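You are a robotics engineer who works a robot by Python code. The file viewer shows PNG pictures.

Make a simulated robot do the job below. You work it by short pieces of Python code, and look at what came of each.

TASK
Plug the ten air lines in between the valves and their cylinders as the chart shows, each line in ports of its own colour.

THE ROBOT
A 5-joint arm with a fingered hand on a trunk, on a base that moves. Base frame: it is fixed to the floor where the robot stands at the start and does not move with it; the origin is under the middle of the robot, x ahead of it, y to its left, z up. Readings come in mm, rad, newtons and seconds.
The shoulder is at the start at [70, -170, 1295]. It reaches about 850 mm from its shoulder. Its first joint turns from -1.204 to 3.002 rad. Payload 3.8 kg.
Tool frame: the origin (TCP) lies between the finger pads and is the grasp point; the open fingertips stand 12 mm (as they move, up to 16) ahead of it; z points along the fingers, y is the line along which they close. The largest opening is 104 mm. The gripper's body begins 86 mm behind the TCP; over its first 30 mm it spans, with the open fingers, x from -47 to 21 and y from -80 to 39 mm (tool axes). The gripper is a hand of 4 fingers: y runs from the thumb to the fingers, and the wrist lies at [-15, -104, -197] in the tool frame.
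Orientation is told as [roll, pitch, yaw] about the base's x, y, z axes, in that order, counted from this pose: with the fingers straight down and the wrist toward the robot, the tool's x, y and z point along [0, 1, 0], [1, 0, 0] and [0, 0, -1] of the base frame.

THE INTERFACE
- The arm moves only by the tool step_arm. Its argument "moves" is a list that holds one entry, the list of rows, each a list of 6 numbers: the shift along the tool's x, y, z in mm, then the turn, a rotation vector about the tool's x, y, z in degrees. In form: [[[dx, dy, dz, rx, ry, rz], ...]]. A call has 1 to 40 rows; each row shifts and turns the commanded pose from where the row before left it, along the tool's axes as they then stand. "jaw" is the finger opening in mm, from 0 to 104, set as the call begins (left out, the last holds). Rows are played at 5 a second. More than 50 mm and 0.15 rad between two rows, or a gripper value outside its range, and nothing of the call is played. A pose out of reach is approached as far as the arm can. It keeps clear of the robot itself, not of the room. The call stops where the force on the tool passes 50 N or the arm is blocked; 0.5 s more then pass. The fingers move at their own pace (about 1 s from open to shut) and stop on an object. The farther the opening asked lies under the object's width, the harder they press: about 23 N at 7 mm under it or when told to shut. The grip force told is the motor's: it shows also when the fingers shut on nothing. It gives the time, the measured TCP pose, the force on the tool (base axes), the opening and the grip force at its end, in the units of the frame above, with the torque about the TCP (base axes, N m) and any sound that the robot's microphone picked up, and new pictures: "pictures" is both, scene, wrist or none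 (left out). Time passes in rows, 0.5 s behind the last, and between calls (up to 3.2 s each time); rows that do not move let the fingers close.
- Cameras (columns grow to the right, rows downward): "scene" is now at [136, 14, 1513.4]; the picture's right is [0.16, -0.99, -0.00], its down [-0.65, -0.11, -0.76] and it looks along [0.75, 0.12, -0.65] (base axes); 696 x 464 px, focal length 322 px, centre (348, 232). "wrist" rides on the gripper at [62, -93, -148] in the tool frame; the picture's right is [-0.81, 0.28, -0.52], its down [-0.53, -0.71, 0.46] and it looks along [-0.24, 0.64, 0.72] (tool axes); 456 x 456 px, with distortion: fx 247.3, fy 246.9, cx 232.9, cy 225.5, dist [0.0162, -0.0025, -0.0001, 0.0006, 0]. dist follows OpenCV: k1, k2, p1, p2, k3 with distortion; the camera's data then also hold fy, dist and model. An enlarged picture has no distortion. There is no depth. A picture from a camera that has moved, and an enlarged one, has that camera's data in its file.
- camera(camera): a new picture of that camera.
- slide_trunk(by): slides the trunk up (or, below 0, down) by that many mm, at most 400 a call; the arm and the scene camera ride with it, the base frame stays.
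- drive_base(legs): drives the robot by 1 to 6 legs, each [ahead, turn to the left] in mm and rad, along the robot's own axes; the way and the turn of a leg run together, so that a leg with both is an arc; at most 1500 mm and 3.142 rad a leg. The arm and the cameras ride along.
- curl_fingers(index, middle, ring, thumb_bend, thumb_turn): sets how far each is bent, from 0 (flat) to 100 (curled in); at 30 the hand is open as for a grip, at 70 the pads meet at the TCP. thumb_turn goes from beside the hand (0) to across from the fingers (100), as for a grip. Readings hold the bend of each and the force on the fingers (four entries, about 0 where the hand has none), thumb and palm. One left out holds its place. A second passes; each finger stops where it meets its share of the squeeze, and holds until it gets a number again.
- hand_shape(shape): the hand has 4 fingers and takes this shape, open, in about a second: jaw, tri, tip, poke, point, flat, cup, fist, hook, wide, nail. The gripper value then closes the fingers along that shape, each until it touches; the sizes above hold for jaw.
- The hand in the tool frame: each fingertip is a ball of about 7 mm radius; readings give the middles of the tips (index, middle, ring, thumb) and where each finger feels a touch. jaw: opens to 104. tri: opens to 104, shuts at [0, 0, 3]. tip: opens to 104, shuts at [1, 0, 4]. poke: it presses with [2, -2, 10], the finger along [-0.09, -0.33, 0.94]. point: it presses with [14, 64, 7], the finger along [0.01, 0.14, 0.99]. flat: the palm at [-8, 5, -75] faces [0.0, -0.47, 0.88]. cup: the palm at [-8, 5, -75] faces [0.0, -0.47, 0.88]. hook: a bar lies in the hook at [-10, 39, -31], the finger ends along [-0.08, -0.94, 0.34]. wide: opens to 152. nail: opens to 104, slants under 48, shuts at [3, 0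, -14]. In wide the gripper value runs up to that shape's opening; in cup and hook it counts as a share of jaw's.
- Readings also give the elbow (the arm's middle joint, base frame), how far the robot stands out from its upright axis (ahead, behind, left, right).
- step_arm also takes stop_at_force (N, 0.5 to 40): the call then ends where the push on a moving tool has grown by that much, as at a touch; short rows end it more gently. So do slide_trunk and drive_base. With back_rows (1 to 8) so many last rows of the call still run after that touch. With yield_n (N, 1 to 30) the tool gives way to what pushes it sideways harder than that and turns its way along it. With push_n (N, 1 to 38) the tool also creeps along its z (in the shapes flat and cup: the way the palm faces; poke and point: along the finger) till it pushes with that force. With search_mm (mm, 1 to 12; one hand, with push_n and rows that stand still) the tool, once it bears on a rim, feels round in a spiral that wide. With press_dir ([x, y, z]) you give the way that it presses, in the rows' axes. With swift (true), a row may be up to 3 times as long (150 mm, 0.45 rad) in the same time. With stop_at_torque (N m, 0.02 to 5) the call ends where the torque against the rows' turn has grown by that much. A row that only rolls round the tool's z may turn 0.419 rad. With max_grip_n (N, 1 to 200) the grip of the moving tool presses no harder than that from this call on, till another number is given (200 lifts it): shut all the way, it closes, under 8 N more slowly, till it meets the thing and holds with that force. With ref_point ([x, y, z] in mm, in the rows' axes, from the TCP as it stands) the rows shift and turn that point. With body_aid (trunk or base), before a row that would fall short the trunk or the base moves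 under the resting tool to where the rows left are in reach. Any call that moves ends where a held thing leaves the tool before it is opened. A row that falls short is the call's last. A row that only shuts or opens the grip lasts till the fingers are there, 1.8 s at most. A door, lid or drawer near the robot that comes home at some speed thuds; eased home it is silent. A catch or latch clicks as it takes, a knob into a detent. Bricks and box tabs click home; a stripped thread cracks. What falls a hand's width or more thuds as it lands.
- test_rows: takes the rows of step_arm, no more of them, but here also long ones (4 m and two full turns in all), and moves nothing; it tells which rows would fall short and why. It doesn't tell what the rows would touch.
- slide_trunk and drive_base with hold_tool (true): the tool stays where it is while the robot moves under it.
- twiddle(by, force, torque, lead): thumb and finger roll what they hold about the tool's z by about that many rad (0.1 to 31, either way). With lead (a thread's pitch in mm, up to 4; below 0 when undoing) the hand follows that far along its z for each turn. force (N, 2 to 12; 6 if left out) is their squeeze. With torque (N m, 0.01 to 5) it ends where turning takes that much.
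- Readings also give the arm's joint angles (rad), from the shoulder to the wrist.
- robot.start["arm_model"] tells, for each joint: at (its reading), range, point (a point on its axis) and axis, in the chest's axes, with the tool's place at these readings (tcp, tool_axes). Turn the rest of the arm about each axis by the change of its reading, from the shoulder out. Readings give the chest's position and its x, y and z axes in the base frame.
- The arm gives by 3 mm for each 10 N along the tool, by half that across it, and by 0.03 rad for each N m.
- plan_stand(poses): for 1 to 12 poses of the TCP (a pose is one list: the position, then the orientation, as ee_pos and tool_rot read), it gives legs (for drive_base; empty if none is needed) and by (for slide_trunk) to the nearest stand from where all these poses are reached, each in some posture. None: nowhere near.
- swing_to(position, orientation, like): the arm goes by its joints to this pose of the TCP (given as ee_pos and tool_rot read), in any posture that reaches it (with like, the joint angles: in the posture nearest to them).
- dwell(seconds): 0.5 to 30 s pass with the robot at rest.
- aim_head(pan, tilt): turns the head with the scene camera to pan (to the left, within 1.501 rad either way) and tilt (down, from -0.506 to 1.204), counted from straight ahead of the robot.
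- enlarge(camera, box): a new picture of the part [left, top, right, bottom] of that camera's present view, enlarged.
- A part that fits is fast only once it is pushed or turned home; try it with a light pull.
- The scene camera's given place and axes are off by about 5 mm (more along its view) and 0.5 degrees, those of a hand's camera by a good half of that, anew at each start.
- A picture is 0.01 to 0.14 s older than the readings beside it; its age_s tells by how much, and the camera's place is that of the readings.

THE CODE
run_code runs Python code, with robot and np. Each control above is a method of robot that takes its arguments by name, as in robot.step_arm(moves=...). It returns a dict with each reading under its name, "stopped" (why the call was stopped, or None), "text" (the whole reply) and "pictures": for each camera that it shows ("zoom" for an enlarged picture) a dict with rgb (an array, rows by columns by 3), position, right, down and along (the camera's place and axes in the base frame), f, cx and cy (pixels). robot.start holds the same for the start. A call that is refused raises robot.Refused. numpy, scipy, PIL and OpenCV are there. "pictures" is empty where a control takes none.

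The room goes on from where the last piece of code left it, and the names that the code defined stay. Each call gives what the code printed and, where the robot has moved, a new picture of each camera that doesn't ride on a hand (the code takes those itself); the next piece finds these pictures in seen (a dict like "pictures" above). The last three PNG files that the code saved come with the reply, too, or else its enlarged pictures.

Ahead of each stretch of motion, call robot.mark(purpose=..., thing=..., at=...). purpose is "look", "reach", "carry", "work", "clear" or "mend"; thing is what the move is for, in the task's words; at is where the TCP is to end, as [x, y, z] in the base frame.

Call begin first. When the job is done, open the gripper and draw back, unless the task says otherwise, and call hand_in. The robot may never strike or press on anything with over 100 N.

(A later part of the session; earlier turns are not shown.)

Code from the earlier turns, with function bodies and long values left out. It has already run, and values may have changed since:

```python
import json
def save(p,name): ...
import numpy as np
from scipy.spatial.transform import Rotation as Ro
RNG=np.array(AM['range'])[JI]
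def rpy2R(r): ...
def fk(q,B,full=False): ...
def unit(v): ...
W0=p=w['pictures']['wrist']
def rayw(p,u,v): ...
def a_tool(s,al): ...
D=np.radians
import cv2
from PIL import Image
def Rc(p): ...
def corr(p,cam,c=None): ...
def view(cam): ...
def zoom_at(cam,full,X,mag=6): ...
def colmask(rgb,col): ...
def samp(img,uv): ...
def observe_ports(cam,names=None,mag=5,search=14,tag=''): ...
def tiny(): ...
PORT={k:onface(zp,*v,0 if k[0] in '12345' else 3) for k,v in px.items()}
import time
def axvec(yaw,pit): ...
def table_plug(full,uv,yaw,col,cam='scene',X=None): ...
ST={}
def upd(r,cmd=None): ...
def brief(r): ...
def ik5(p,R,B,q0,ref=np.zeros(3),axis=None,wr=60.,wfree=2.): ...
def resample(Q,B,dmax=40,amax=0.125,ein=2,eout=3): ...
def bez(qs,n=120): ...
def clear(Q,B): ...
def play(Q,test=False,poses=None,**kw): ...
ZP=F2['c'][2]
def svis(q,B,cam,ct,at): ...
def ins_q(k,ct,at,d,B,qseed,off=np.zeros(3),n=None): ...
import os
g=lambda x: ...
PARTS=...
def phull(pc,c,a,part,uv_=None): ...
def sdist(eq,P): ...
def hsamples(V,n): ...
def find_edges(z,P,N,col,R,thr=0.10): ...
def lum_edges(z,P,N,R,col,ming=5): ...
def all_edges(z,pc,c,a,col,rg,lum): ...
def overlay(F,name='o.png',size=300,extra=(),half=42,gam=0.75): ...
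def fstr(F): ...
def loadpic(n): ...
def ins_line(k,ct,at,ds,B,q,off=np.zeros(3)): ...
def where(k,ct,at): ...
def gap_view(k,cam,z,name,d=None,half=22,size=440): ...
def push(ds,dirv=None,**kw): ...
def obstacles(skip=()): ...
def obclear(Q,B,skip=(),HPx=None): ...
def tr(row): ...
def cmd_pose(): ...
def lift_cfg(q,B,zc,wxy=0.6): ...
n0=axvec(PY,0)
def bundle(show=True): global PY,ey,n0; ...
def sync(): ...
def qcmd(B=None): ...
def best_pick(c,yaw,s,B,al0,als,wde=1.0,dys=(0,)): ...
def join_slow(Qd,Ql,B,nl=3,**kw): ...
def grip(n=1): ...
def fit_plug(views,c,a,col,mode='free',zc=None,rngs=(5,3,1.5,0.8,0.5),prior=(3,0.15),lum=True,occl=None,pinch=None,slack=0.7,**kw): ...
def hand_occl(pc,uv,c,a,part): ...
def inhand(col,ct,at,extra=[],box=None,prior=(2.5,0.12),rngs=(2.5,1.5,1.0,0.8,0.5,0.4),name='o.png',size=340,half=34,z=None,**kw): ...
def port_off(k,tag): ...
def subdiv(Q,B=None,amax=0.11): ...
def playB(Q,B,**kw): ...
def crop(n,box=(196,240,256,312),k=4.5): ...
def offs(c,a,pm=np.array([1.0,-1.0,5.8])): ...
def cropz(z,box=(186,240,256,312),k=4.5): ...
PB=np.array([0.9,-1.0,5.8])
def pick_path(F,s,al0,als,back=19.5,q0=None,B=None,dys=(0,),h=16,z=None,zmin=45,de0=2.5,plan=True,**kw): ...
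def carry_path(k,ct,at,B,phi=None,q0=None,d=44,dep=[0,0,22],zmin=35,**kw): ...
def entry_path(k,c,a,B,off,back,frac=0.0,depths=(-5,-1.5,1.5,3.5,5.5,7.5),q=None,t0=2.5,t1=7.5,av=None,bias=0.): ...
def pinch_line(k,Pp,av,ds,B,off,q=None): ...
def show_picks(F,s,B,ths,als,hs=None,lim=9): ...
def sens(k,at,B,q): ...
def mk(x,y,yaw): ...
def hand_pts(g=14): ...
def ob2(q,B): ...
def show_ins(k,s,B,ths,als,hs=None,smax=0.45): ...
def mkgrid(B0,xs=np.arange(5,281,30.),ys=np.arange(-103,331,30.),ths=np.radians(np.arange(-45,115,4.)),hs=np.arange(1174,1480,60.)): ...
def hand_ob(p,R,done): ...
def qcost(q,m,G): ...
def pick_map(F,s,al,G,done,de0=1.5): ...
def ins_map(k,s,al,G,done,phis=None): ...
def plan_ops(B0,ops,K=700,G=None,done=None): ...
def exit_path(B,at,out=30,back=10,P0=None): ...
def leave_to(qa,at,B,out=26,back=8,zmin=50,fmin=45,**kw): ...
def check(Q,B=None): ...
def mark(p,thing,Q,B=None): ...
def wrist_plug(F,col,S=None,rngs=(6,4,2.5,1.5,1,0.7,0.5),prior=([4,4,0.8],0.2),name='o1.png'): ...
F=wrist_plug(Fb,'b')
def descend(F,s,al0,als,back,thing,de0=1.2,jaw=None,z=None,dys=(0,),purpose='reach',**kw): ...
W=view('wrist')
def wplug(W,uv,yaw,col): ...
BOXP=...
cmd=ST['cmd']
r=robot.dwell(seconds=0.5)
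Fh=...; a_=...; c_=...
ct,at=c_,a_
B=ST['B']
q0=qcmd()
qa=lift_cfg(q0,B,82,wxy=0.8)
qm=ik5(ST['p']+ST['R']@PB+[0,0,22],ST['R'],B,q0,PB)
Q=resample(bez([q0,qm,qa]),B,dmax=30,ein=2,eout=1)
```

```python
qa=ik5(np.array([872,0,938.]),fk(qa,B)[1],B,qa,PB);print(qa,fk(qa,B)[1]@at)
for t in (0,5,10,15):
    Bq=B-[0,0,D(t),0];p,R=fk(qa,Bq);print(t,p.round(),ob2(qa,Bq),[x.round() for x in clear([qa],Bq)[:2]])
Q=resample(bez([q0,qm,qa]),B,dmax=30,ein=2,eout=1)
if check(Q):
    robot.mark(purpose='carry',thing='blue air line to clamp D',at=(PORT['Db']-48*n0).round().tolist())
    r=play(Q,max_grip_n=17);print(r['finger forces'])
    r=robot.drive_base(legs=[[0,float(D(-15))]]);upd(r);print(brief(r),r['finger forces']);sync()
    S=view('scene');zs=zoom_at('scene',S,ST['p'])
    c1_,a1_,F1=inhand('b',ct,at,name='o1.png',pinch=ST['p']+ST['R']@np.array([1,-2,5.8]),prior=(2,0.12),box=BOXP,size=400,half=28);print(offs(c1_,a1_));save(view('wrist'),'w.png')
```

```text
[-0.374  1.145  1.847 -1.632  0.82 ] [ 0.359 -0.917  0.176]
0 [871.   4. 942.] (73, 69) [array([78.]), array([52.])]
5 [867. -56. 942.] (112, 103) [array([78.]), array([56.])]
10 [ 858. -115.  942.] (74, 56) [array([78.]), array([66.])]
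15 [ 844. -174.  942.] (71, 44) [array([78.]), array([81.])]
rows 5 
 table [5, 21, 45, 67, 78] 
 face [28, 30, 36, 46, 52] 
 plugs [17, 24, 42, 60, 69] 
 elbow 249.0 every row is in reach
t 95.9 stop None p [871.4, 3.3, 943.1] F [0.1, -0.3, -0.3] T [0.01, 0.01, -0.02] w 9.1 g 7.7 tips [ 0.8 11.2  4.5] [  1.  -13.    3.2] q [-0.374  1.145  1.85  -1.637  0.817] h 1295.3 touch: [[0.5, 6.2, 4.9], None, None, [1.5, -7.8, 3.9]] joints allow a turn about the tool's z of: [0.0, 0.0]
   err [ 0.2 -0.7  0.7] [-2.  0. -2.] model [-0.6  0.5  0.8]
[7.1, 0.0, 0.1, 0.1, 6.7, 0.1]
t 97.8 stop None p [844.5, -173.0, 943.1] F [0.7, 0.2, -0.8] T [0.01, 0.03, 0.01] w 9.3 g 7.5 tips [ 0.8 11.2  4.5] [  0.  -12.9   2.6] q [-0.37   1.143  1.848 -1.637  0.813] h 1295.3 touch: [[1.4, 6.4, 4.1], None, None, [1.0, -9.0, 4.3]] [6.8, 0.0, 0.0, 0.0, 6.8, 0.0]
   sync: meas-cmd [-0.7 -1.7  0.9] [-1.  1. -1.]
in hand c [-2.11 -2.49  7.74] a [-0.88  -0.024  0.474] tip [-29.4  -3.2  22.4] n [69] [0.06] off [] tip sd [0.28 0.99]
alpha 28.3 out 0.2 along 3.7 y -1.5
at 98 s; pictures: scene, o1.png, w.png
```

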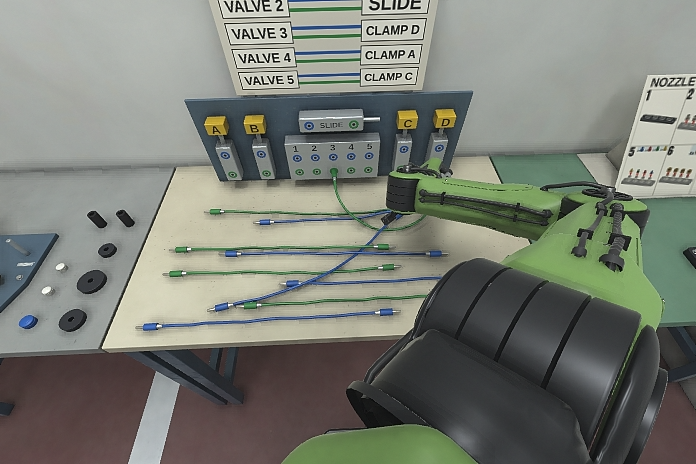

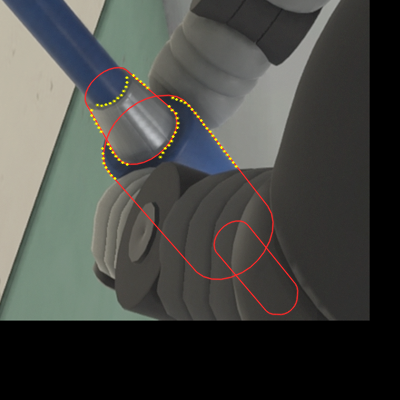

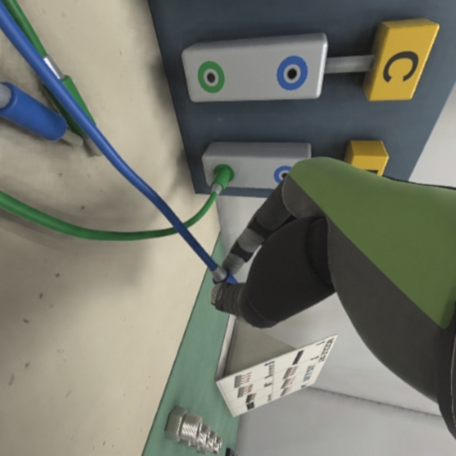

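```python
ct,at=c1_,a1_;B=ST['B']
Qd=carry_path('Db',ct,at,B,-85,d=46,dep=None,zmin=50,nc=3);Q=resample(Qd,B,amax=0.14,ein=1,eout=2)
if check(Q):
    mark('carry','blue air line to clamp D',Q)
    r=play(Q,max_grip_n=200);print(r['finger forces'])
    S=view('scene');zs=zoom_at('scene',S,PORT['Db']-30*n0)
    c1_,a1_,F1=inhand('b',ct,at,name='o1.png',pinch=ST['p']+ST['R']@np.array([1,-2,5.8]),prior=(2,0.15),box=BOXP,size=400,half=28,rngs=(3.5,2.5,1.5,1,0.8,0.5,0.4));print(where('Db',c1_,a1_),offs(c1_,a1_));save(view('wrist'),'w.png');save(zs,'o2.png')
    print(observe_ports('wrist',['Cb','Cg','Db'],tag='w11',mag=3))
```

```text
phi -86.0 q [ 0.22  0.86  1.39 -1.73 -1.53]
rows 16 
 table [80, 83, 84, 85, 84, 80, 77, 74, 71, 70, 69, 70, 71, 73, 74, 75] 
 face [78, 75, 71, 65, 60, 57, 54, 52, 51, 50, 50, 50, 48, 44, 40, 33] 
 plugs [42, 41, 40, 40, 39, 39, 38, 38, 38, 37, 37, 37, 38, 38, 38, 37] 
 elbow 233.0 every row is in reach
t 101.3 stop None p [917.4, -156.3, 970.4] F [0.1, 0.5, -1.0] T [-0.01, 0.0, -0.01] w 8.8 g 10.4 tips [ 0.8 11.2  4.5] [  1.  -12.4   1.7] q [ 0.216  0.857  1.398 -1.735 -1.527] h 1295.3 touch: [[1.9, 6.1, 5.1], None, None, [1.3, -6.7, 4.2]] joints allow a turn about the tool's z of: [0.0, 0.0]
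   err [-0.1  0.5  0.8] [-3.  1.  1.] model [-0.5 -0.4  0.3]
[8.3, 0.0, 0.0, 0.1, 8.3, 0.0]
in hand c [-1.21 -2.53  8.76] a [-0.701 -0.091  0.707] tip [-22.9  -5.3  30.7] n [61] [0.05] off [] tip sd [0.54 0.85]
depth of centre 46.4 tip off (left,up) -9.9 2.0 dir (left,up) -16.8 2.3 alpha 45.0 out 0.5 along 3.8 y -1.5
[]
at 104 s; pictures: scene, o1.png, w.png, o2.png
```

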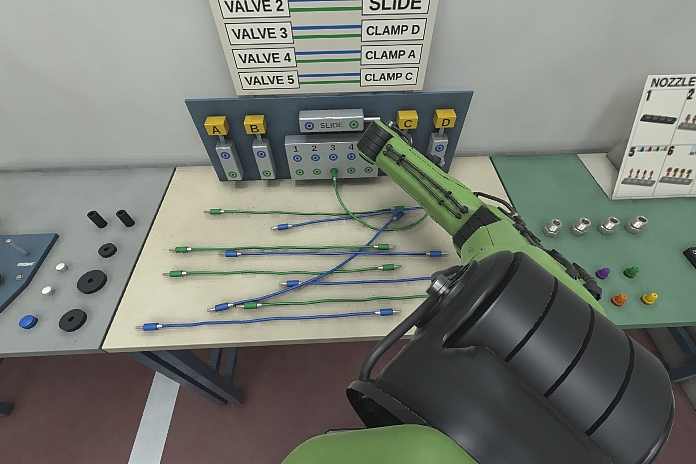

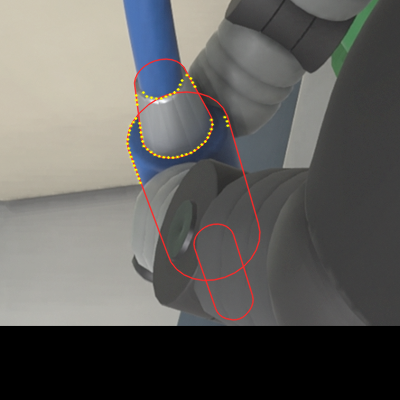

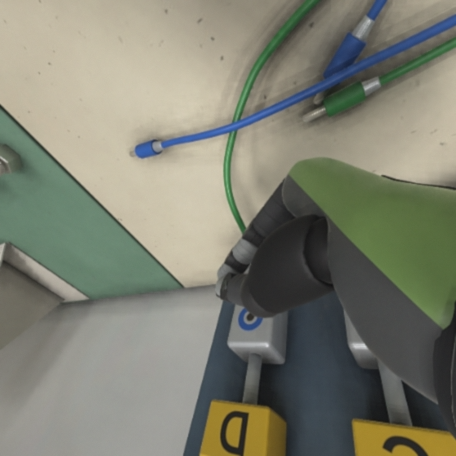

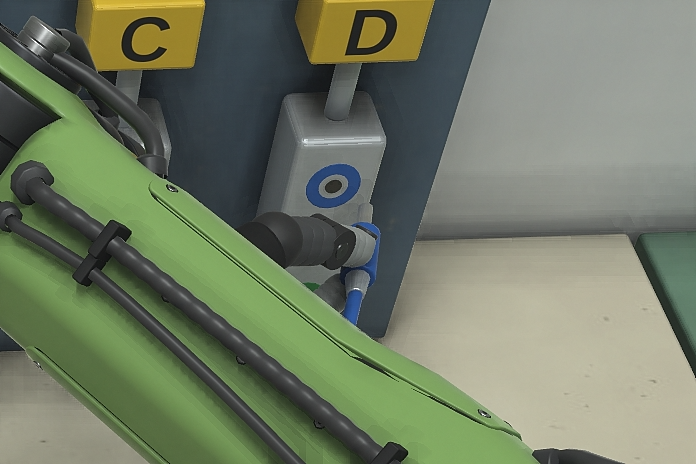

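```python
lib17='''
_T2=np.linspace(0,2*np.pi,24,endpoint=False);_C2=np.stack([np.cos(_T2),np.sin(_T2)],1)
def cr(a,b): return np.array([a[1]*b[2]-a[2]*b[1],a[2]*b[0]-a[0]*b[2],a[0]*b[1]-a[1]*b[0]])
def toolcam(z,p,R,cam='wrist'):
    pc=corr(z,cam);return dict(o=R.T@(pc['position']-p),M=np.array([pc['right'],pc['down'],pc['along']])@R,f=pc['f'],c=np.array([pc['cx'],pc['cy']]))
def pj(C,X):
    d=(X-C['o'])@C['M'].T;return C['c']+C['f']*d[...,:2]/d[...,2:]
def contour(C,c,a,u,v,part,n):
    ring=_C2@np.array([u,v]);X=np.concatenate([c+a*o+r*ring for o,r in PARTS[part]]);uv=pj(C,X)
    h=cv2.convexHull(uv.astype(np.float32),returnPoints=False)[:,0];h=np.r_[h,h[:1]];V=uv[h];seg=np.diff(V,axis=0);l=np.hypot(*seg.T)+1e-9;s=np.r_[0,np.cumsum(l)]
    Nn=np.stack([seg[:,1],-seg[:,0]],1)/l[:,None]
    if ((V[:-1]-V[:-1].mean(0))*Nn).sum()<0: Nn=-Nn
    t=np.linspace(0,s[-1],n,endpoint=False);i=np.searchsorted(s,t,side='right')-1;w=((t-s[i])/l[i])[:,None]
    X3=X[h[i]]*(1-w)+X[h[i+1]]*w;big=l>0.05
    return X3,pj(C,X3),Nn[i],np.c_[Nn,-(Nn*V[:-1]).sum(1)][big]
def prep(z,col):
    f=z['rgb'].astype(np.float32);return dict(f=f,m=colmask(z['rgb'],col),s=cv2.GaussianBlur(f,(0,0),0.8),col=col)
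def vedges(I,P,N,R,thr=0.10):
    ds=np.arange(-R-4.5,R+4.51,0.5);uv=(P[:,None]+ds[None,:,None]*N[:,None]).astype(np.float32);m=samp(I['m'],uv);b=m>thr;n=len(ds);H,W=I['m'].shape
    cs=np.c_[np.zeros(len(P)),np.cumsum(b,1)];j=np.arange(7,n-8)
    ok=(cs[:,j+1]-cs[:,j-5]==6)&(cs[:,j+7]-cs[:,j+1]==0);sc=np.where(ok,np.abs(ds[j]),1e9);jj=j[sc.argmin(1)]
    good=(sc.min(1)<1e8)&(uv.min((1,2))>1)&(uv[...,0].max(1)<W-2)&(uv[...,1].max(1)<H-2)
    k=np.arange(-7,9);im=samp(I['f'],(P[:,None]+(ds[jj][:,None]+0.5*k)[...,None]*N[:,None]).astype(np.float32))
    ci=im[:,:3].mean(1);co=im[:,-4:-1].mean(1);d=co-ci;wv=np.array([-1,0,1.]) if I['col']=='b' else np.array([-.5,1,-.5])
    dv=np.where((np.linalg.norm(d,axis=1)>60)[:,None],d,wv);den=(d*dv).sum(1);den=np.where(np.abs(den)<1e-3,1e-3,den)
    f=np.einsum('nkc,nc->nk',im[:,3:13]-ci[:,None],dv)/den[:,None]
    return ds[jj]-2+0.5*(np.clip(1-f,0,1).sum(1)-0.5),good
def ledges(I,P,N,R):
    ds=np.arange(-R,R+.01,0.25);im=samp(I['s'],(P[:,None]+ds[None,:,None]*N[:,None]).astype(np.float32));g=np.linalg.norm(im[:,4:]-im[:,:-4],axis=2)
    j=(g*np.exp(-0.5*(ds[2:-2]/R*1.2)**2)).argmax(1);H,W=I['m'].shape
    return ds[2:-2][j],(g[np.arange(len(P)),j]>7)&(j>0)&(j<g.shape[1]-1)&(P.min(1)>R)&(P[:,0]<W-R)&(P[:,1]<H-R)
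def hidden(C,X,HPc):
    S=HPc[0]-C['o'];d=X-C['o'];L=np.linalg.norm(d,axis=1);t=(d/L[:,None])@S.T
    return ((((S*S).sum(1)[None]-t*t)<(HPc[1]*1.0)[None]**2)&(t<L[:,None]-4)&(t>45)).any(1)
def coarse(C,I,a0,back,pm):
    al=np.arcsin(a0[2]);s=np.sign(a0[0]);A,Y,L,E=[x.ravel() for x in np.meshgrid(al+np.radians(np.arange(-30,31,4.)),np.radians(np.arange(-24,25,4.)),[-2.,0,2],[-1.5,0,1.5],indexing='ij')]
    a=np.stack([s*np.cos(A)*np.cos(Y),np.sin(Y),np.sin(A)*np.cos(Y)],1);e=np.stack([-s*np.sin(A),0*A,np.cos(A)],1);c=pm+a*(back+L)[:,None]+e*E[:,None]
    vd=c-C['o'];vd/=np.linalg.norm(vd,axis=1)[:,None];w=np.cross(a,vd);w/=np.linalg.norm(w,axis=1)[:,None];t=np.cross(w,a);t*=-np.sign((t*vd).sum(1))[:,None]
    pts=[(x,y,np.sqrt(49-y*y),1) for x in (-11,-6,0,6,11) for y in (-5.5,0,5.5)]+[(x,y,0,-1) for x in (-11,-5,1,7,12) for y in (-9,9)]+[(-15,0,4.5,-2),(-18,0,4,-2),(-21,0,3.6,-2),(-18,2.5,3,-1),(-18,-2.5,3,-1),(-26,0,3,1.5),(16,0,3,-1),(17,5,0,-1),(17,-5,0,-1)]
    pts=np.array(pts);X=c[:,None]+a[:,None]*pts[None,:,:1]+w[:,None]*pts[None,:,1:2]+t[:,None]*pts[None,:,2:3]
    m=cv2.GaussianBlur((I['m']>0.1).astype(np.float32),(0,0),3);sc=samp(m,pj(C,X).astype(np.float32))@pts[:,3]-0.5*((A-al)/0.3)**2-0.5*(Y/0.2)**2-0.1*L**2-0.2*E**2
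    i=sc.argmax();return c[i],a[i]
def rapid(C,I,c,a,pm,back,rgs=(2.5,1.8,1.2,0.8,0.6,0.5,0.4),sp=0.9,HPc=None,a0=None):
    a0=a if a0 is None else a0;HPc=HPc or HPF
    for rg in rgs:
        u=unit(cr(a,[0.02,1,0.03]));v=cr(a,u);sc=C['f']/((c-C['o'])@C['M'][2]);R=rg*sc;mg=min(0.5*rg,0.5)*sc;bk=a@unit(c-C['o'])
        K={k:contour(C,c,a,u,v,k,n) for k,n in (('body',90),('fer',50),('hose',36),('pin',50))};sd=lambda k,P:sdist(K[k][3],P);L=[]
        X,P,N,_=K['body'];k=np.ones(len(P),bool)
        if bk>-0.1: k&=(sd('fer',P)>mg)&(sd('hose',P)>mg)
        if bk<0.1: k&=sd('pin',P)>mg
        L.append((X[k],P[k],N[k],0))
        X,P,N,_=K['fer'];b=sd('body',P);h=sd('hose',P);k=(b<-0.4*sc)&(h>mg)&(bk>0.1);L.append((X[k],P[k],-N[k],0))
        if rg<0.9: k=(b>0.7*sc)&(h>0.7*sc);L.append((X[k],P[k],N[k],1))
        X,P,N,_=K['hose'];k=(N@unit(pj(C,c)-pj(C,c-a*23))>0.5)&(bk>0.15);L.append((X[k],P[k],N[k],0))
        X,P,N,_=K['pin'];b=sd('body',P);k=(b<-0.4*sc)&(bk<-0.1);L.append((X[k],P[k],-N[k],0))
        if rg<0.9: k=b>0.7*sc;L.append((X[k],P[k],N[k],1))
        XX=[];NN=[];dd=[];PP=[]
        for X,P,N,ty in L:
            if len(X)==0: continue
            d,g=vedges(I,P,N,R) if ty==0 else ledges(I,P,N,R+1)
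            if ty==1: g&=~hidden(C,X,HPc)
            XX.append(X[g]);NN.append(N[g]);dd.append(d[g]/sc);PP.append(P[g]+N[g]*d[g][:,None])
        X=np.concatenate(XX);N=np.concatenate(NN);d=np.concatenate(dd);xc=(X-C['o'])@C['M'].T
        g3=(np.c_[N,-(N*xc[:,:2]).sum(1)/xc[:,2]]*(C['f']/xc[:,2]/sc)[:,None])@C['M'];rr=X-c
        J=np.c_[g3,(g3*np.cross(cr(a,u),rr)).sum(1),(g3*np.cross(cr(a,v),rr)).sum(1)]
        w=c-pm;al=w@a
        Jp=np.array([np.r_[u,-al,0]/sp,np.r_[v,0,-al]/sp,np.r_[a,0,0]/2.0,[0,0,0,1/.2,0],[0,0,0,0,1/.2]]);rp=np.array([-(w@u)/sp,-(w@v)/sp,(back-al)/2.0,(a0@u)/.2,(a0@v)/.2]);x=np.zeros(5)
        for it in range(5):
            s=rg*(0.6 if it==0 else 0.25);wt=1/(1+((d-J@x)/s)**2)/0.25**2
            Hs=(J.T*wt)@J+Jp.T@Jp;x=np.linalg.solve(Hs,(J.T*wt)@d+Jp.T@rp)
        c=c+x[:3];a=unit(a+u*x[3]+v*x[4])
    res=np.abs(d-J@x);return dict(c=c,a=a,n=int((res<0.25).sum()),ntot=len(res),pts=np.concatenate(PP),C=C,I=I)
HPF=hand_pts(11);PMF=np.array([1.0,-2.0,6.0])
def quick(z,p,R,col,a0,back,prev=None):
    C=toolcam(z,p,R);I=prep(z,col);c,a=coarse(C,I,a0,back,PMF);F=rapid(C,I,c,a,PMF,back)
    G_=rapid(C,I,*(prev if prev else (PMF+back*a0,a0)),PMF,back)
    return F if F['n']>=G_['n'] else G_
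def qshow(Fs,name='o1.png',size=330):
    ims=[]
    for F in Fs:
        im=(255*(F['I']['f']/255.)**0.75).astype(np.uint8);u=unit(cr(F['a'],[0.02,1,0.03]));v=cr(F['a'],u)
        for k in ('body','fer','pin'): cv2.polylines(im,[np.round(contour(F['C'],F['c'],F['a'],u,v,k,80)[1]*16).astype(np.int32)],True,(255,40,40),1,cv2.LINE_AA,4)
        for q in F['pts']: cv2.circle(im,tuple(int(t*16) for t in q),14,(255,255,0),-1,cv2.LINE_AA,4)
        ims.append(cv2.resize(im,(size,size),interpolation=cv2.INTER_AREA))
    Image.fromarray(np.hstack(ims)).save(name)
def ikax(P,ref,at,B,q,n=None):
    """Newton: tool point ref at P, tool direction at along n"""
    n=n0 if n is None else n;u=unit(cr(n,[0,0,1.]));v=cr(n,u);q=np.array(q,float)
    for it in range(25):
        p,R,pts,axs=fk(q,B,True);X=p+R@ref;a=R@at;e=np.r_[P-X,-300*(a@u),-300*(a@v)]
        if np.abs(e).max()<0.02: break
        da=np.cross(axs,a);J=np.c_[np.cross(axs,X-pts),300*da@u,300*da@v].T
        dq=np.linalg.solve(J.T@J+4*np.eye(5),J.T@e);q=np.clip(q+dq*min(1,0.3/np.abs(dq).max()),RNG[:,0]+0.015,RNG[:,1]-0.015)
    if np.abs(e[:3]).max()>0.3:
        for it in range(8):
            p,R,pts,axs=fk(q,B,True);X=p+R@ref;J=np.cross(axs,X-pts).T*(np.minimum(q-RNG[:,0],RNG[:,1]-q)>0.02)
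            q=np.clip(q+J.T@np.linalg.solve(J@J.T+np.eye(3),P-X),RNG[:,0]+0.015,RNG[:,1]-0.015)
    return q
'''
exec(lib17)
def tool_of(z):
    # tool pose from the camera's nominal mount
    Rz_=Ro.from_matrix(Rc(z)).as_matrix();R=Rz_@MNT[1].T;return np.array(z['position'])-R@MNT[0],R
W=view('wrist');r0=robot.test_rows(moves=[[[0]*6]]);MNT=(ST['R'].T@(W['position']-ST['p']),ST['R'].T@Ro.from_matrix(Rc(W)).as_matrix());print(MNT)
fs=sorted([f[:-4] for f in os.listdir('pics') if f.endswith('zoom.png')]);L=[]
for f in fs:
    j=json.load(open(f'pics/{f}.json'))
    if int(f[:3])>280 and j['position'][2]<1200 and j['f']>1000: L.append((f[:3],round(j['f']),np.round(j['position']).tolist()))
print(L)
t0=time.time();z=robot.enlarge(camera='wrist',box=BOXP);print('enlarge',time.time()-t0,z['text']);save(W,'w.png')
```

```text
(array([  61.736,  -91.309, -149.204]), array([[-0.811, -0.531, -0.244],
       [ 0.274, -0.715,  0.643],
       [-0.516,  0.454,  0.726]]))
[('282', 1176, [782.0, 170.0, 1017.0]), ('285', 1176, [783.0, 171.0, 1019.0]), ('289', 1176, [855.0, 174.0, 1075.0]), ('295', 1176, [900.0, 183.0, 1080.0]), ('310', 1008, [781.0, 152.0, 1019.0]), ('313', 1008, [782.0, 152.0, 1019.0]), ('317', 1008, [830.0, 167.0, 1077.0]), ('323', 1008, [859.0, 168.0, 1073.0]), ('329', 1008, [876.0, 171.0, 1081.0]), ('332', 1008, [894.0, 171.0, 1086.0]), ('335', 1008, [884.0, 170.0, 1084.0]), ('350', 1410, [758.0, 125.0, 931.0]), ('353', 1410, [757.0, 123.0, 930.0]), ('369', 1410, [735.0, -26.0, 979.0]), ('376', 1410, [789.0, -72.0, 1074.0])]
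enlarge 0.6039667129516602 5.70 times; it has an f, cx and cy of its own
at 105 s; pictures: scene, w.png
```

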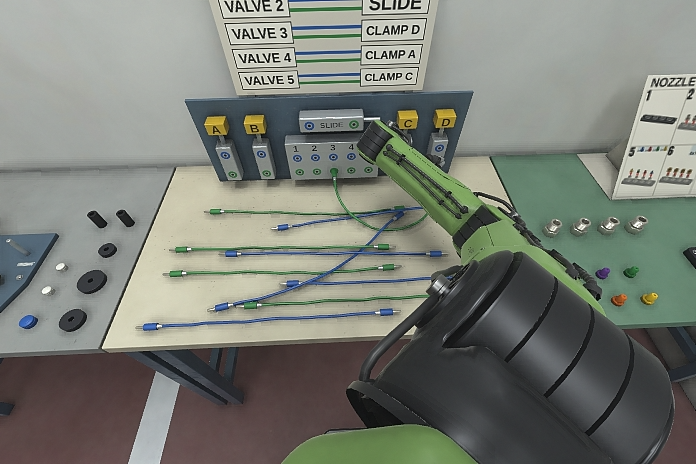

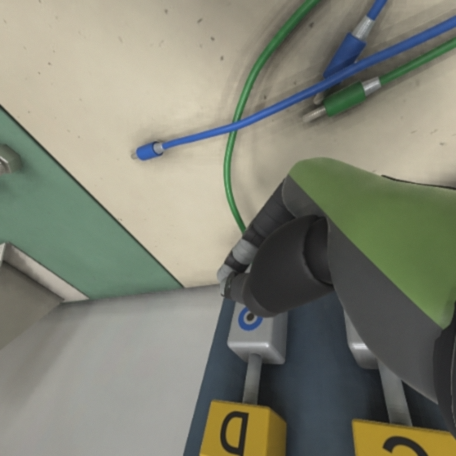

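```python
R_=rpy2R(robot.start['tool_rot']);m0=(R_.T@(W0['position']-np.array(robot.start['ee_pos'])),R_.T@Ro.from_matrix(Rc(W0)).as_matrix());print(m0)
MNT=((m0[0]+np.array([62,-93,-148.]))/2,Ro.from_matrix((m0[1]+MNT[1])/2).as_matrix())
Fs=[]
for n,col,s,al,back in [('111','g',-1,50,1),('122','g',-1,50,1),('353','b',-1,42,4),('369','b',-1,42,4),('376','b',-1,35,4),('225','g',1,35,3),('289','g',1,40,1),('317','g',1,42,19.5),('323','g',1,42,19.5)]:
    z=loadpic(n+'_zoom');t0=time.time();F_=quick(z,*tool_of(z),col,a_tool(s,D(al)),back);print(n,round(time.time()-t0,2),F_['c'].round(1),F_['a'].round(3),(F_['c']+31*F_['a']).round(1),F_['n'],F_['ntot'],offs(F_['c'],F_['a']));Fs.append(F_)
qshow(Fs[:5],'o1.png',230);qshow(Fs[5:],'o2.png',260)
t0=time.time();q=ikax(PORT['Db']-40*n0,PB,at,ST['B'],ST['q']);print(time.time()-t0,q,ins_q('Db',PB,at,40,ST['B'],ST['q']))
```

```text
(array([  62.876,  -91.193, -146.34 ]), array([[-0.81 , -0.534, -0.243],
       [ 0.276, -0.713,  0.645],
       [-0.518,  0.455,  0.725]]))
111 0.14 [ 2.  -3.7  7.3] [-0.694 -0.023  0.719] [-19.5  -4.4  29.6] 63 73 alpha 46.0 out 1.8 along 0.4 y -2.7
122 0.13 [ 1.7 -3.2  8.3] [-0.674 -0.067  0.735] [-19.2  -5.3  31.1] 66 73 alpha 47.3 out 2.2 along 1.5 y -2.2
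353 0.13 [-3.  -2.3  9.8] [-0.734  0.036  0.679] [-25.7  -1.2  30.9] 35 40 alpha 42.7 out 0.2 along 5.6 y -1.3
369 0.09 [-4.4 -3.2  8.8] [-0.881 -0.034  0.472] [-31.7  -4.2  23.4] 57 61 alpha 28.2 out 0.1 along 6.2 y -2.2
376 0.12 [-0.  -3.2 10. ] [-0.694 -0.056  0.718] [-21.5  -4.9  32.2] 47 51 alpha 45.9 out 2.2 along 3.8 y -2.2
225 0.08 [ 1.4 -2.3  7.1] [ 0.882 -0.055  0.468] [28.7 -4.  21.6] 69 78 alpha 27.9 out 0.9 along 1.0 y -1.3
289 0.12 [ 2.5 -1.   6.6] [ 0.859 -0.13   0.494] [29.1 -5.  21.9] 77 78 alpha 29.6 out -0.1 along 1.7 y 0.0
317 0.12 [16.  -9.8 16.6] [ 0.717 -0.428  0.55 ] [ 38.2 -23.   33.7] 110 116 alpha 33.4 out -0.5 along 20.5 y -8.8
323 0.13 [13.5 -9.1 17.6] [ 0.715 -0.356  0.602] [ 35.6 -20.2  36.3] 111 119 alpha 37.0 out 1.0 along 18.9 y -8.1
0.0024662017822265625 [ 0.251  0.854  1.352 -1.706 -1.546] [ 0.251  0.854  1.352 -1.706 -1.546]
at 105 s; pictures: o1.png, o2.png
```

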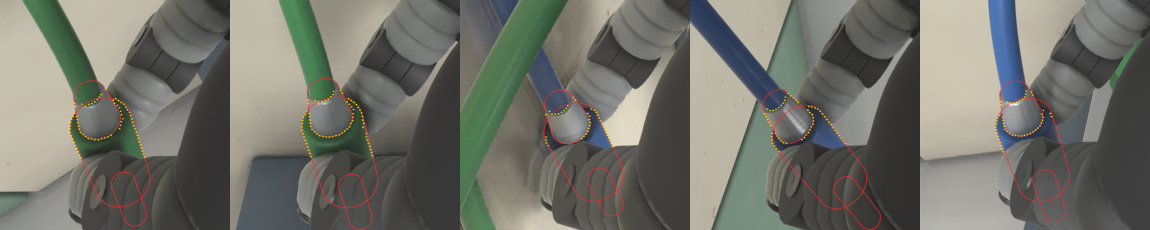

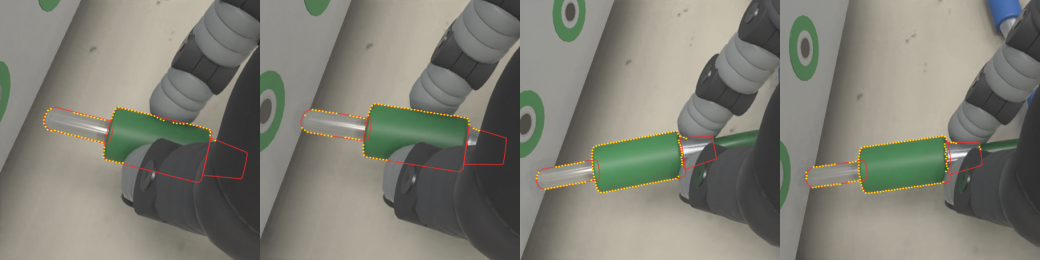

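```python
PR={'099':(797.1,-298.5,862.1),'102':(797.6,-298.6,862.2),'111':(864.6,-204.1,921.8),'122':(915.4,-157.5,904.5),'134':(940.4,-156.7,905.3),'139':(946.9,-155.5,907.0),'143':(957.3,-150.9,907),'147':(929.7,-159.5,906.6),'151':(933.8,-159,908.5),'156':(935,-156.7,909),'161':(939.2,-157,908.8),'221':(784.1,179,861.7),'225':(899.4,102.2,910.4),'239':(923.6,103.4,912.7),'266':(890.5,168.2,851.6),'282':(881.1,162.1,860.7),'285':(880.3,163.6,861.4),'289':(903.7,104.1,911.6),'310':(879.9,140.7,863.5),'313':(879.7,140.7,862.7),'317':(884.9,103.6,910.5),'323':(892.5,93.8,905.5),'329':(906.9,101.4,911.7),'350':(893.4,17.1,860.8),'353':(893.2,16.4,862.5),'369':(844.5,-173,943.1),'376':(917.4,-156.3,970.4)}
M_=[]
for n,p in PR.items():
    z=loadpic(n+'_zoom');R=tool_of(z)[1];M_.append(R.T@(z['position']-np.array(p)))
M_=np.array(M_);print(M_.mean(0),M_.std(0));MNT=(np.clip(M_.mean(0),np.array([62,-93,-148.])-0.5,np.array([62,-93,-148.])+0.5),MNT[1]);print(MNT)
for n,col,s,al,back in [('099','g',-1,50,1),('102','g',-1,50,1),('111','g',-1,50,1),('122','g',-1,50,1),('134','g',-1,50,1),('139','g',-1,50,-1),('350','b',-1,42,4),('353','b',-1,42,4),('369','b',-1,42,4),('376','b',-1,35,4),('221','g',1,35,3),('225','g',1,35,3),('239','g',1,28,2),('282','g',1,40,1),('285','g',1,40,1),('289','g',1,40,1),('310','g',1,42,19.5),('313','g',1,42,19.5),('317','g',1,42,19.5),('323','g',1,42,19.5),('329','g',1,42,19.5)]:
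    z=loadpic(n+'_zoom');p,R=tool_of(z);F_=quick(z,p,R,col,a_tool(s,D(al)),back);G_=rapid(F_['C'],F_['I'],F_['c'],F_['a'],PMF,back,rgs=(0.8,0.5,0.4,0.4),sp=5)
    pin=G_['c']-G_['a']*((G_['c']-PMF)@G_['a'])
    print(n,'PBz',(p+R@PB)[2].round(1),'|',offs(F_['c'],F_['a']),'| free',offs(G_['c'],G_['a']),'axis point',pin.round(1),G_['n'])
```

```text
[  61.541  -92.558 -148.672] [1.394 1.187 1.233]
(array([  61.541,  -92.558, -148.5  ]), array([[-0.81 , -0.533, -0.244],
       [ 0.275, -0.714,  0.644],
       [-0.517,  0.455,  0.725]]))
099 PBz 857.2 | alpha 50.0 out -1.6 along 0.7 y 0.7 | free alpha 49.8 out -1.3 along 1.8 y 1.3 axis point [-0.1  0.3  5. ] 71
102 PBz 856.8 | alpha 50.6 out -0.3 along 3.0 y -1.5 | free alpha 50.3 out -0.9 along 1.4 y -2.6 axis point [ 0.2 -3.6  5.4] 50
111 PBz 920.2 | alpha 46.0 out 0.6 along 0.9 y -2.6 | free alpha 46.0 out 0.1 along -0.1 y -3.4 axis point [ 1.  -4.4  5.9] 63
122 PBz 902.7 | alpha 47.3 out 1.0 along 1.9 y -2.2 | free alpha 47.4 out 0.8 along 1.4 y -2.6 axis point [ 1.5 -3.5  6.3] 65
134 PBz 904.1 | alpha 46.5 out 1.2 along 1.1 y -2.1 | free alpha 46.5 out 1.0 along 0.6 y -2.6 axis point [ 1.7 -3.5  6.4] 71
139 PBz 905.3 | alpha 47.0 out 2.2 along -1.6 y -2.0 | free alpha 47.2 out 2.4 along -1.3 y -1.8 axis point [ 2.7 -3.   7.5] 71
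350 PBz 856.8 | alpha 42.1 out -1.2 along 6.9 y -0.9 | free alpha 42.5 out -1.9 along 5.2 y -1.8 axis point [-0.4 -2.8  4.5] 52
353 PBz 856.0 | alpha 42.5 out -0.8 along 6.7 y -1.0 | free alpha 42.6 out -1.6 along 4.8 y -2.2 axis point [-0.2 -3.3  4.7] 35
369 PBz 936.5 | alpha 27.9 out -0.8 along 7.3 y -2.0 | free alpha 28.0 out -2.5 along 5.4 y -3.6 axis point [-0.2 -4.3  3.6] 55
376 PBz 969.7 | alpha 46.0 out 1.4 along 5.1 y -2.0 | free alpha 46.0 out 1.7 along 5.9 y -1.6 axis point [ 2.2 -2.2  7.1] 50
221 PBz 858.1 | alpha 35.0 out 0.9 along 0.4 y -1.1 | free alpha 34.1 out 2.0 along 0.7 y -0.5 axis point [-0.  -1.5  7.5] 90
225 PBz 905.8 | alpha 27.1 out 1.0 along -0.2 y -1.3 | free alpha 25.8 out 2.5 along -0.0 y -0.5 axis point [ 0.  -1.5  8.1] 73
239 PBz 906.7 | alpha 21.1 out 0.9 along -0.7 y -1.4 | free alpha 20.9 out 2.7 along -0.7 y -0.3 axis point [ 0.1 -1.4  8.4] 55
282 PBz 855.6 | alpha 43.1 out -0.0 along 0.3 y -1.0 | free alpha 44.4 out -0.9 along -0.2 y -1.5 axis point [ 1.7 -2.5  5.2] 94
285 PBz 858.5 | alpha 44.8 out -0.1 along -0.6 y 0.1 | free alpha 44.4 out 0.6 along -0.3 y 0.6 axis point [ 0.7 -0.4  6.3] 87
289 PBz 906.0 | alpha 29.4 out -0.2 along 0.4 y -0.1 | free alpha 29.2 out 0.1 along 0.4 y 0.0 axis point [ 1.2 -1.   6. ] 77
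310 PBz 858.6 | alpha 43.7 out -0.6 along 17.3 y -0.1 | free alpha 44.0 out -0.8 along 17.2 y -0.2 axis point [ 1.7 -1.3  5.3] 129
313 PBz 858.2 | alpha 42.8 out -0.5 along 18.6 y -1.0 | free alpha 42.9 out -0.7 along 18.5 y -1.2 axis point [ 1.6 -1.4  5.4] 108
317 PBz 907.2 | alpha 32.9 out -0.5 along 19.4 y -9.1 | free alpha 33.2 out -1.1 along 19.3 y -9.3 axis point [ 1.7 -2.2  5. ] 112
323 PBz 901.2 | alpha 35.6 out 1.2 along 17.8 y -8.5 | free alpha 35.0 out 1.8 along 18.0 y -8.3 axis point [-0.3 -2.7  7.1] 111
329 PBz 907.5 | alpha 38.5 out 1.6 along 16.2 y -6.0 | free alpha 35.6 out 3.5 along 16.6 y -5.5 axis point [-1.  -1.9  8.7] 89
at 105 s; pictures: none, as the robot has not moved
```

```python
def true_pose():
    W=view('wrist');p,R=tool_of(W);ST['p'],ST['R']=p,R;return W
r=robot.dwell(seconds=0.5);upd(r,ST['cmd']);print(brief(r));W=true_pose();print(ST['p'],ST['cmd'][0])
def wplug(W,uv,yaw,col,wz=1.0,wp=6,mag=4):
    o,d=rayw(corr(W,'wrist'),*uv);X=o+d*(ZP-o[2])/d[2]
    G_=fit_plug([('wrist',zoom_at('wrist',W,X,mag))],X,axvec(D(yaw),0),col,rngs=(6,4,2.5,1.5,1,0.7,0.5),prior=([6,6,3],0.3),mode='table',zc=ZP,wz=wz,wp=wp);print(fstr(G_));return G_
F=wplug(W,(150,150),-85,'b');g1R=wplug(W,(343,100),-81,'g');b3R=wplug(W,(347,55),-45,'b')
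Image.fromarray(np.hstack([overlay(x,None,260) for x in (F,g1R,b3R)])).save('o1.png')
S=view('scene');b1L=table_plug(S,(282,227),100,'b');print(fstr(b1L))
B=ST['B'];show_picks(F,-1,B,[24,32,40,48],[28,34,40,46,52]);show_ins('Db',-1,B,[24,32,40,48],[40])
```

```text
t 105.7 stop None p [917.1, -156.4, 970.7] F [-0.5, 1.1, -0.8] T [-0.01, 0.0, -0.01] w 0.0 g 22.5 tips [2.  2.7 4.3] [-3.3 -4.6  3.1] q [ 0.215  0.857  1.4   -1.733 -1.525] h 1295.3 mean force: [0.05, -0.18, -0.29]
[ 916.933 -155.758  969.406] [ 917.484 -156.801  969.602]
c [ 848.1 -240.7  859.9] yaw -88.2 pit -13.7 n [156] med [0.09]
c [865.4 -64.2 857.6] yaw -81.6 pit -0.5 n [160] med [0.05]
c [839.9 -61.1 858.3] yaw -46.2 pit -3.8 n [154] med [0.06]
c [798.7 234.  857.3] yaw 100.7 pit 0.1 n [147] med [0.12]
1295 24 []
1295 32 [(28, 4.45, [-0.0, 0.8, 1.6, -1.2, 0.6], 14, 80), (34, -6.21, [0.1, 0.7, 1.5, -1.4, 0.3], 0, 74)]
1295 40 [(34, 5.09, [-0.3, 1.0, 1.6, -1.2, 0.8], 11, 82), (40, -2.52, [-0.1, 0.9, 1.6, -1.4, 0.6], 0, 76)]
1295 48 [(40, 7.38, [-0.5, 1.1, 1.6, -1.3, 1.1], 9, 82), (46, 1.31, [-0.4, 1.0, 1.6, -1.4, 0.9], 3, 79), (52, -7.33, [-0.3, 1.0, 1.5, -1.4, 0.6], -2, 74)]
Db 1295 24 al40 ph-60 [ 0.6  0.4  1.4 -1.5 -1.9] m0.43 ob(39, 44) t/f[90, 21]
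Db 1295 32 al40 ph-68 [ 0.5  0.6  1.4 -1.5 -1.8] m0.4 ob(38, 42) t/f[85, 21] | al40 ph-29 [-1.   2.2  1.4  0.1  0.7] m0.09 ob(45, 51) t/f[106, 21]
Db 1295 40 al40 ph-77 [ 0.3  0.7  1.5 -1.5 -1.7] m0.38 ob(36, 37) t/f[80, 21]
Db 1295 48 al40 ph-88 [ 0.1  0.9  1.5 -1.6 -1.6] m0.35 ob(32, 30) t/f[74, 21]
at 106 s; pictures: scene, o1.png
```

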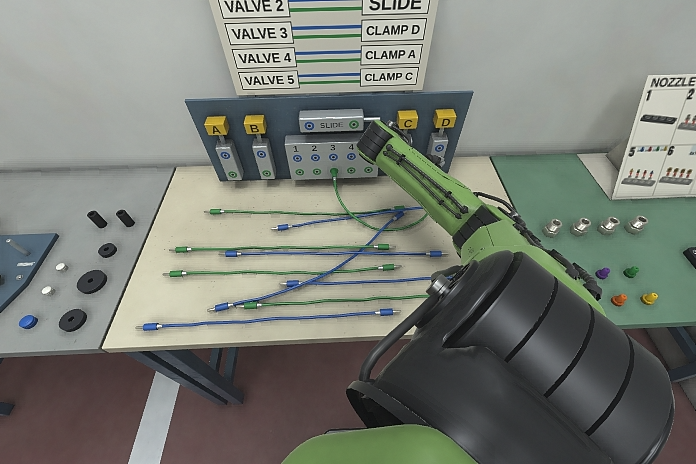

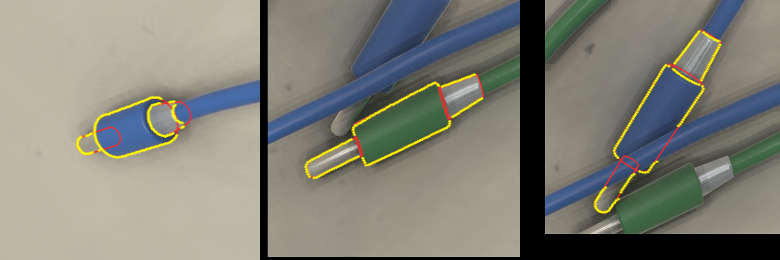

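```python
import inspect, types
names=[k for k,v in globals().items() if isinstance(v,types.FunctionType)]
out=[]
for n in names:
    try:
        out.append(n+str(inspect.signature(globals()[n]))[:160].replace('\n',''))
    except Exception as e: pass
print('; '.join(out))
print({k:(v if k!='r' else None) for k,v in ST.items()})
print(F.keys())
```

```text
save(p, name); ray(p, u, v); tri(rays); proj(p, X); onz(p, u, v, z); least_squares(fun, x0, jac='2-point', bounds=(-inf, inf), method='trf', ftol=1e-08, xtol=1e-08, gtol=1e-08, x_scale=None, loss='linear', f_scale=1.0, diff_step=None, tr_solv; rot(a, t); Rz(t); rpy2R(r); R2rpy(R); fkc(q, full=False); fk(q, B, full=False); unit(v); rv(R); rayw(p, u, v); a_tool(s, al); pickR(yaw, s, al, de=0, pitch=0); ik_arm(p, R, B); margin(q); theta_solutions(p, R, bx, by, h, ths=array([-1.047, -0.995, -0.942, -0.89 , -0.838, -0.785, -0.733, -0.681, -0.628, -0.576, -0.524, -0.471, -0.419, -0.367, -0.314, -0.262, -0.; ik_vec(Wr, rw, xw, bx, by, th, h); insR(at, n, phi); feas(cands, bx, by, tol=0.035, mm=0.08); pickc(P, yaw, s, als=None, des=(-6, -3, 0, 3, 6)); insc(k, at, phis, pref=None, wgt=0.01); Rc(p); corr(p, cam, c=None); projd(p, X); meta(p); view(cam); zoom_at(cam, full, X, mag=6); colmask(rgb, col); samp(img, uv); find_port(z, cam, X, col, search=14, dbg=False); observe_ports(cam, names=None, mag=5, search=14, tag=''); tiny(); onface(p, u, v, d=0); edge_x(y); base_ok(bx, by, dmin=245); elbow_w(q, bx, by, th, h); costmap(cands, bx, by, th, h, tol=0.03); wrap(a); movecost(a, b); getB(r); plan_seq(B0, seq, K=1500, xs=array([-20.,  10.,  40.,  70., 100., 130., 160., 190., 220., 250., 280.]), ys=array([-90., -60., -30.,   0.,  30.,  60.,  90., 120., 150., ; arc_end(B, l, t); phi_sols(P, at, n, B, phis=array([-120., -119., -118.,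 -117., -116., -115., -114., -113., -112., -111., -110., -109., -108., -107., -106., -105., -104., -103., -102., -; bundle(show=True); axvec(yaw, pit); circ(c, a, r, n=32); hull(pc, c, a, rb, hl); edges(z, pc, c, a, col, rng_mm, rb, hl); fit_plug(views, c, a, col, mode='free', zc=None, rngs=(5, 3, 1.5, 0.8, 0.5), prior=(3, 0.15), lum=True, occl=None, pinch=None, slack=0.7, **kw); overlay(F, name='o.png', size=300, extra=(), half=42, gam=0.75); fstr(F); table_plug(full, uv, yaw, col, cam='scene', X=None); upd(r, cmd=None); brief(r); ik5(p, R, B, q0, ref=array([0., 0., 0.]), axis=None, wr=60.0, wfree=2.0); resample(Q, B, dmax=40, amax=0.125, ein=2, eout=3); bez(qs, n=120); rows_of(poses, start); clear(Q, B); start_pose(); play(Q, test=False, poses=None, **kw); brentq(f, a, b, args=(), xtol=2e-12, rtol=np.float64(8.881784197001252e-16), maxiter=100, full_output=False, disp=True); pick_sols(c, yaw, s, B, als, gp=array([0.5, 0. , 4. ]), dy=0); wvis(q, B); fkv(Q, B); plan_path(q0, q1, B, zmin=55, fmin=50, dep=None, app=None, ref=None, nc=5, init=None, wj=110.0, zcap=None, tip=None); report(Q, B=None, vis=False); draw_spheres(z, cam, Xs, rs, name, k=2); line(P0, P1, R, B, q0, n, ref, **kw); segdist(A, Bp, C); hand_pts(g=14); svis(q, B, cam, ct, at); ins_q(k, ct, at, d, B, qseed, off=array([0., 0., 0.]), n=None); inhand(col, ct, at, extra=[], box=None, prior=(2.5, 0.12), rngs=(2.5, 1.5, 1.0, 0.8, 0.5, 0.4), name='o.png', size=340, half=34, z=None, **kw); g(x); phull(pc, c, a, part, uv_=None); sdist(eq, P); hsamples(V, n); find_edges(z, P, N, col, R, thr=0.1); lum_edges(z, P, N, R, col, ming=5); all_edges(z, pc, c, a, col, rg, lum); loadpic(n); ins_line(k, ct, at, ds, B, q, off=array([0., 0., 0.])); where(k, ct, at); gap_view(k, cam, z, name, d=None, half=22, size=440); push(ds,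 dirv=None, **kw); obstacles(skip=()); obclear(Q, B, skip=(), HPx=None); exit_path(B, at, out=30, back=10, P0=None); tr(row); cmd_pose(); lift_cfg(q, B, zc, wxy=0.6); sync(); qcmd(B=None); best_pick(c, yaw, s, B, al0, als, wde=1.0, dys=(0,)); pick_path(F, s, al0, als, back=19.5, q0=None, B=None, dys=(0,), h=16, z=None, zmin=45, de0=2.5, plan=True, **kw); join_slow(Qd, Ql, B, nl=3, **kw); grip(n=1); hand_occl(pc, uv, c, a, part); carry_path(k, ct, at, B, phi=None, q0=None, d=44, dep=[0, 0, 22], zmin=35, **kw); port_off(k, tag); subdiv(Q, B=None, amax=0.11); playB(Q, B, **kw); crop(n, box=(196, 240, 256, 312), k=4.5); offs(c, a, pm=array([ 1. , -1. ,  5.8])); cropz(z, box=(186, 240, 256, 312), k=4.5); entry_path(k, c, a, B, off, back, frac=0.0, depths=(-5, -1.5, 1.5, 3.5, 5.5, 7.5), q=None, t0=2.5, t1=7.5, av=None, bias=0.0); pinch_line(k, Pp, av, ds, B, off, q=None); show_picks(F, s, B, ths, als, hs=None, lim=9); sens(k, at, B, q); show_ins(k, s, B, ths, als, hs=None, smax=0.45); mk(x, y, yaw); ob2(q, B); mkgrid(B0, xs=array([  5.,  35.,  65.,  95., 125., 155., 185., 215., 245., 275.]), ys=array([-103.,  -73.,  -43.,  -13.,   17.,   47.,   77.,  107.,  137.,  167.,  19; hand_ob(p, R, done); qcost(q, m, G); pick_map(F, s, al, G, done, de0=1.5); ins_map(k, s, al, G, done, phis=None); plan_ops(B0, ops, K=700, G=None, done=None); leave_to(qa, at, B, out=26, back=8, zmin=50, fmin=45, **kw); check(Q, B=None); mark(p, thing, Q, B=None); wrist_plug(F, col, S=None, rngs=(6, 4, 2.5, 1.5, 1, 0.7, 0.5), prior=([4, 4, 0.8], 0.2), name='o1.png'); descend(F, s, al0, als, back, thing, de0=1.2, jaw=None, z=None, dys=(0,), purpose='reach', **kw); wplug(W, uv, yaw, col, wz=1.0, wp=6, mag=4); cr(a, b); toolcam(z, p, R, cam='wrist'); pj(C, X); contour(C, c, a, u, v, part, n); prep(z, col); vedges(I,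 P, N, R, thr=0.1); ledges(I, P, N, R); hidden(C, X, HPc); coarse(C, I, a0, back, pm); rapid(C, I, c, a, pm, back, rgs=(2.5, 1.8, 1.2, 0.8, 0.6, 0.5, 0.4), sp=0.9, HPc=None, a0=None); quick(z, p, R, col, a0, back, prev=None); qshow(Fs, name='o1.png', size=330); ikax(P, ref, at, B, q, n=None); tool_of(z); true_pose()
{'r': None, 'B': array([ 183.7  ,   17.1  ,    0.837, 1295.3  ]), 'q': array([ 0.215,  0.857,  1.4  , -1.733, -1.525]), 'p': array([ 916.933, -155.758,  969.406]), 'R': array([[-0.849, -0.029,  0.528],
       [-0.528,  0.093, -0.844],
       [-0.025, -0.995, -0.094]]), 'cmd': (array([ 917.484, -156.801,  969.602]), array([[-0.849, -0.03 ,  0.527],
       [-0.528,  0.096, -0.844],
       [-0.025, -0.995, -0.097]]))}
dict_keys(['c', 'a', 'E', 'pcs', 'off', 'n', 'rms', 'views', 'sd', 'Ctip', 'yaw', 'pit'])
at 106 s; pictures: none, as the robot has not moved
```

```python
ok={};bad=[]
for n in names:
    try: ok[n]=inspect.getsource(globals()[n])
    except Exception as e: bad.append(n)
print('bad',bad)
print('ok',[(n,len(s)) for n,s in ok.items()])
```

```text
bad ['rot', 'Rz', 'rpy2R', 'R2rpy', 'fkc', 'fk', 'unit', 'rv', 'a_tool', 'pickR', 'ik_arm', 'margin', 'ik_vec', 'insR', 'pickc', 'insc', 'Rc', 'corr', 'projd', 'meta', 'view', 'zoom_at', 'colmask', 'samp', 'find_port', 'observe_ports', 'tiny', 'edge_x', 'base_ok', 'elbow_w', 'costmap', 'wrap', 'movecost', 'getB', 'plan_seq', 'bundle', 'axvec', 'circ', 'hull', 'edges', 'fit_plug', 'overlay', 'fstr', 'table_plug', 'upd', 'brief', 'ik5', 'resample', 'bez', 'rows_of', 'clear', 'start_pose', 'play', 'pick_sols', 'fkv', 'plan_path', 'report', 'segdist', 'svis', 'ins_q', 'inhand', 'phull', 'sdist', 'hsamples', 'find_edges', 'lum_edges', 'all_edges', 'loadpic', 'obstacles', 'obclear', 'sync', 'qcmd', 'best_pick',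 'join_slow', 'grip', 'hand_occl', 'mkgrid', 'hand_ob', 'qcost', 'pick_map', 'ins_map', 'plan_ops', 'cr', 'toolcam', 'pj', 'contour', 'prep', 'vedges', 'ledges', 'hidden', 'coarse', 'rapid', 'quick', 'qshow', 'ikax']
ok [('save', 59), ('ray', 195), ('tri', 215), ('proj', 163), ('onz', 62), ('least_squares', 35348), ('rayw', 314), ('theta_solutions', 342), ('feas', 262), ('onface', 107), ('arc_end', 133), ('phi_sols', 311), ('brentq', 5903), ('wvis', 265), ('draw_spheres', 349), ('line', 189), ('hand_pts', 802), ('g', 109), ('ins_line', 134), ('where', 250), ('gap_view', 741), ('push', 263), ('exit_path', 228), ('tr', 66), ('cmd_pose', 342), ('lift_cfg', 284), ('pick_path', 867), ('carry_path', 388), ('port_off', 318), ('subdiv', 316), ('playB', 71), ('crop', 380), ('offs', 197), ('cropz', 310), ('entry_path', 469), ('pinch_line', 159), ('show_picks', 380), ('sens', 147), ('show_ins', 553), ('mk', 77), ('ob2', 119), ('leave_to', 262), ('check', 330), ('mark', 123), ('wrist_plug', 483), ('descend', 449), ('wplug', 280), ('tool_of', 163), ('true_pose', 81)]
at 106 s; pictures: none, as the robot has not moved
```

```python
S=view('scene');W=view('wrist');save(S,'s.png');save(W,'w.png')
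z=robot.enlarge(camera='scene',box=[150,60,560,333])['pictures']['zoom'];save(z,'z.png');print(z['rgb'].shape)
```

```text
(464, 696, 3)
at 106 s; pictures: s.png, w.png, z.png
```

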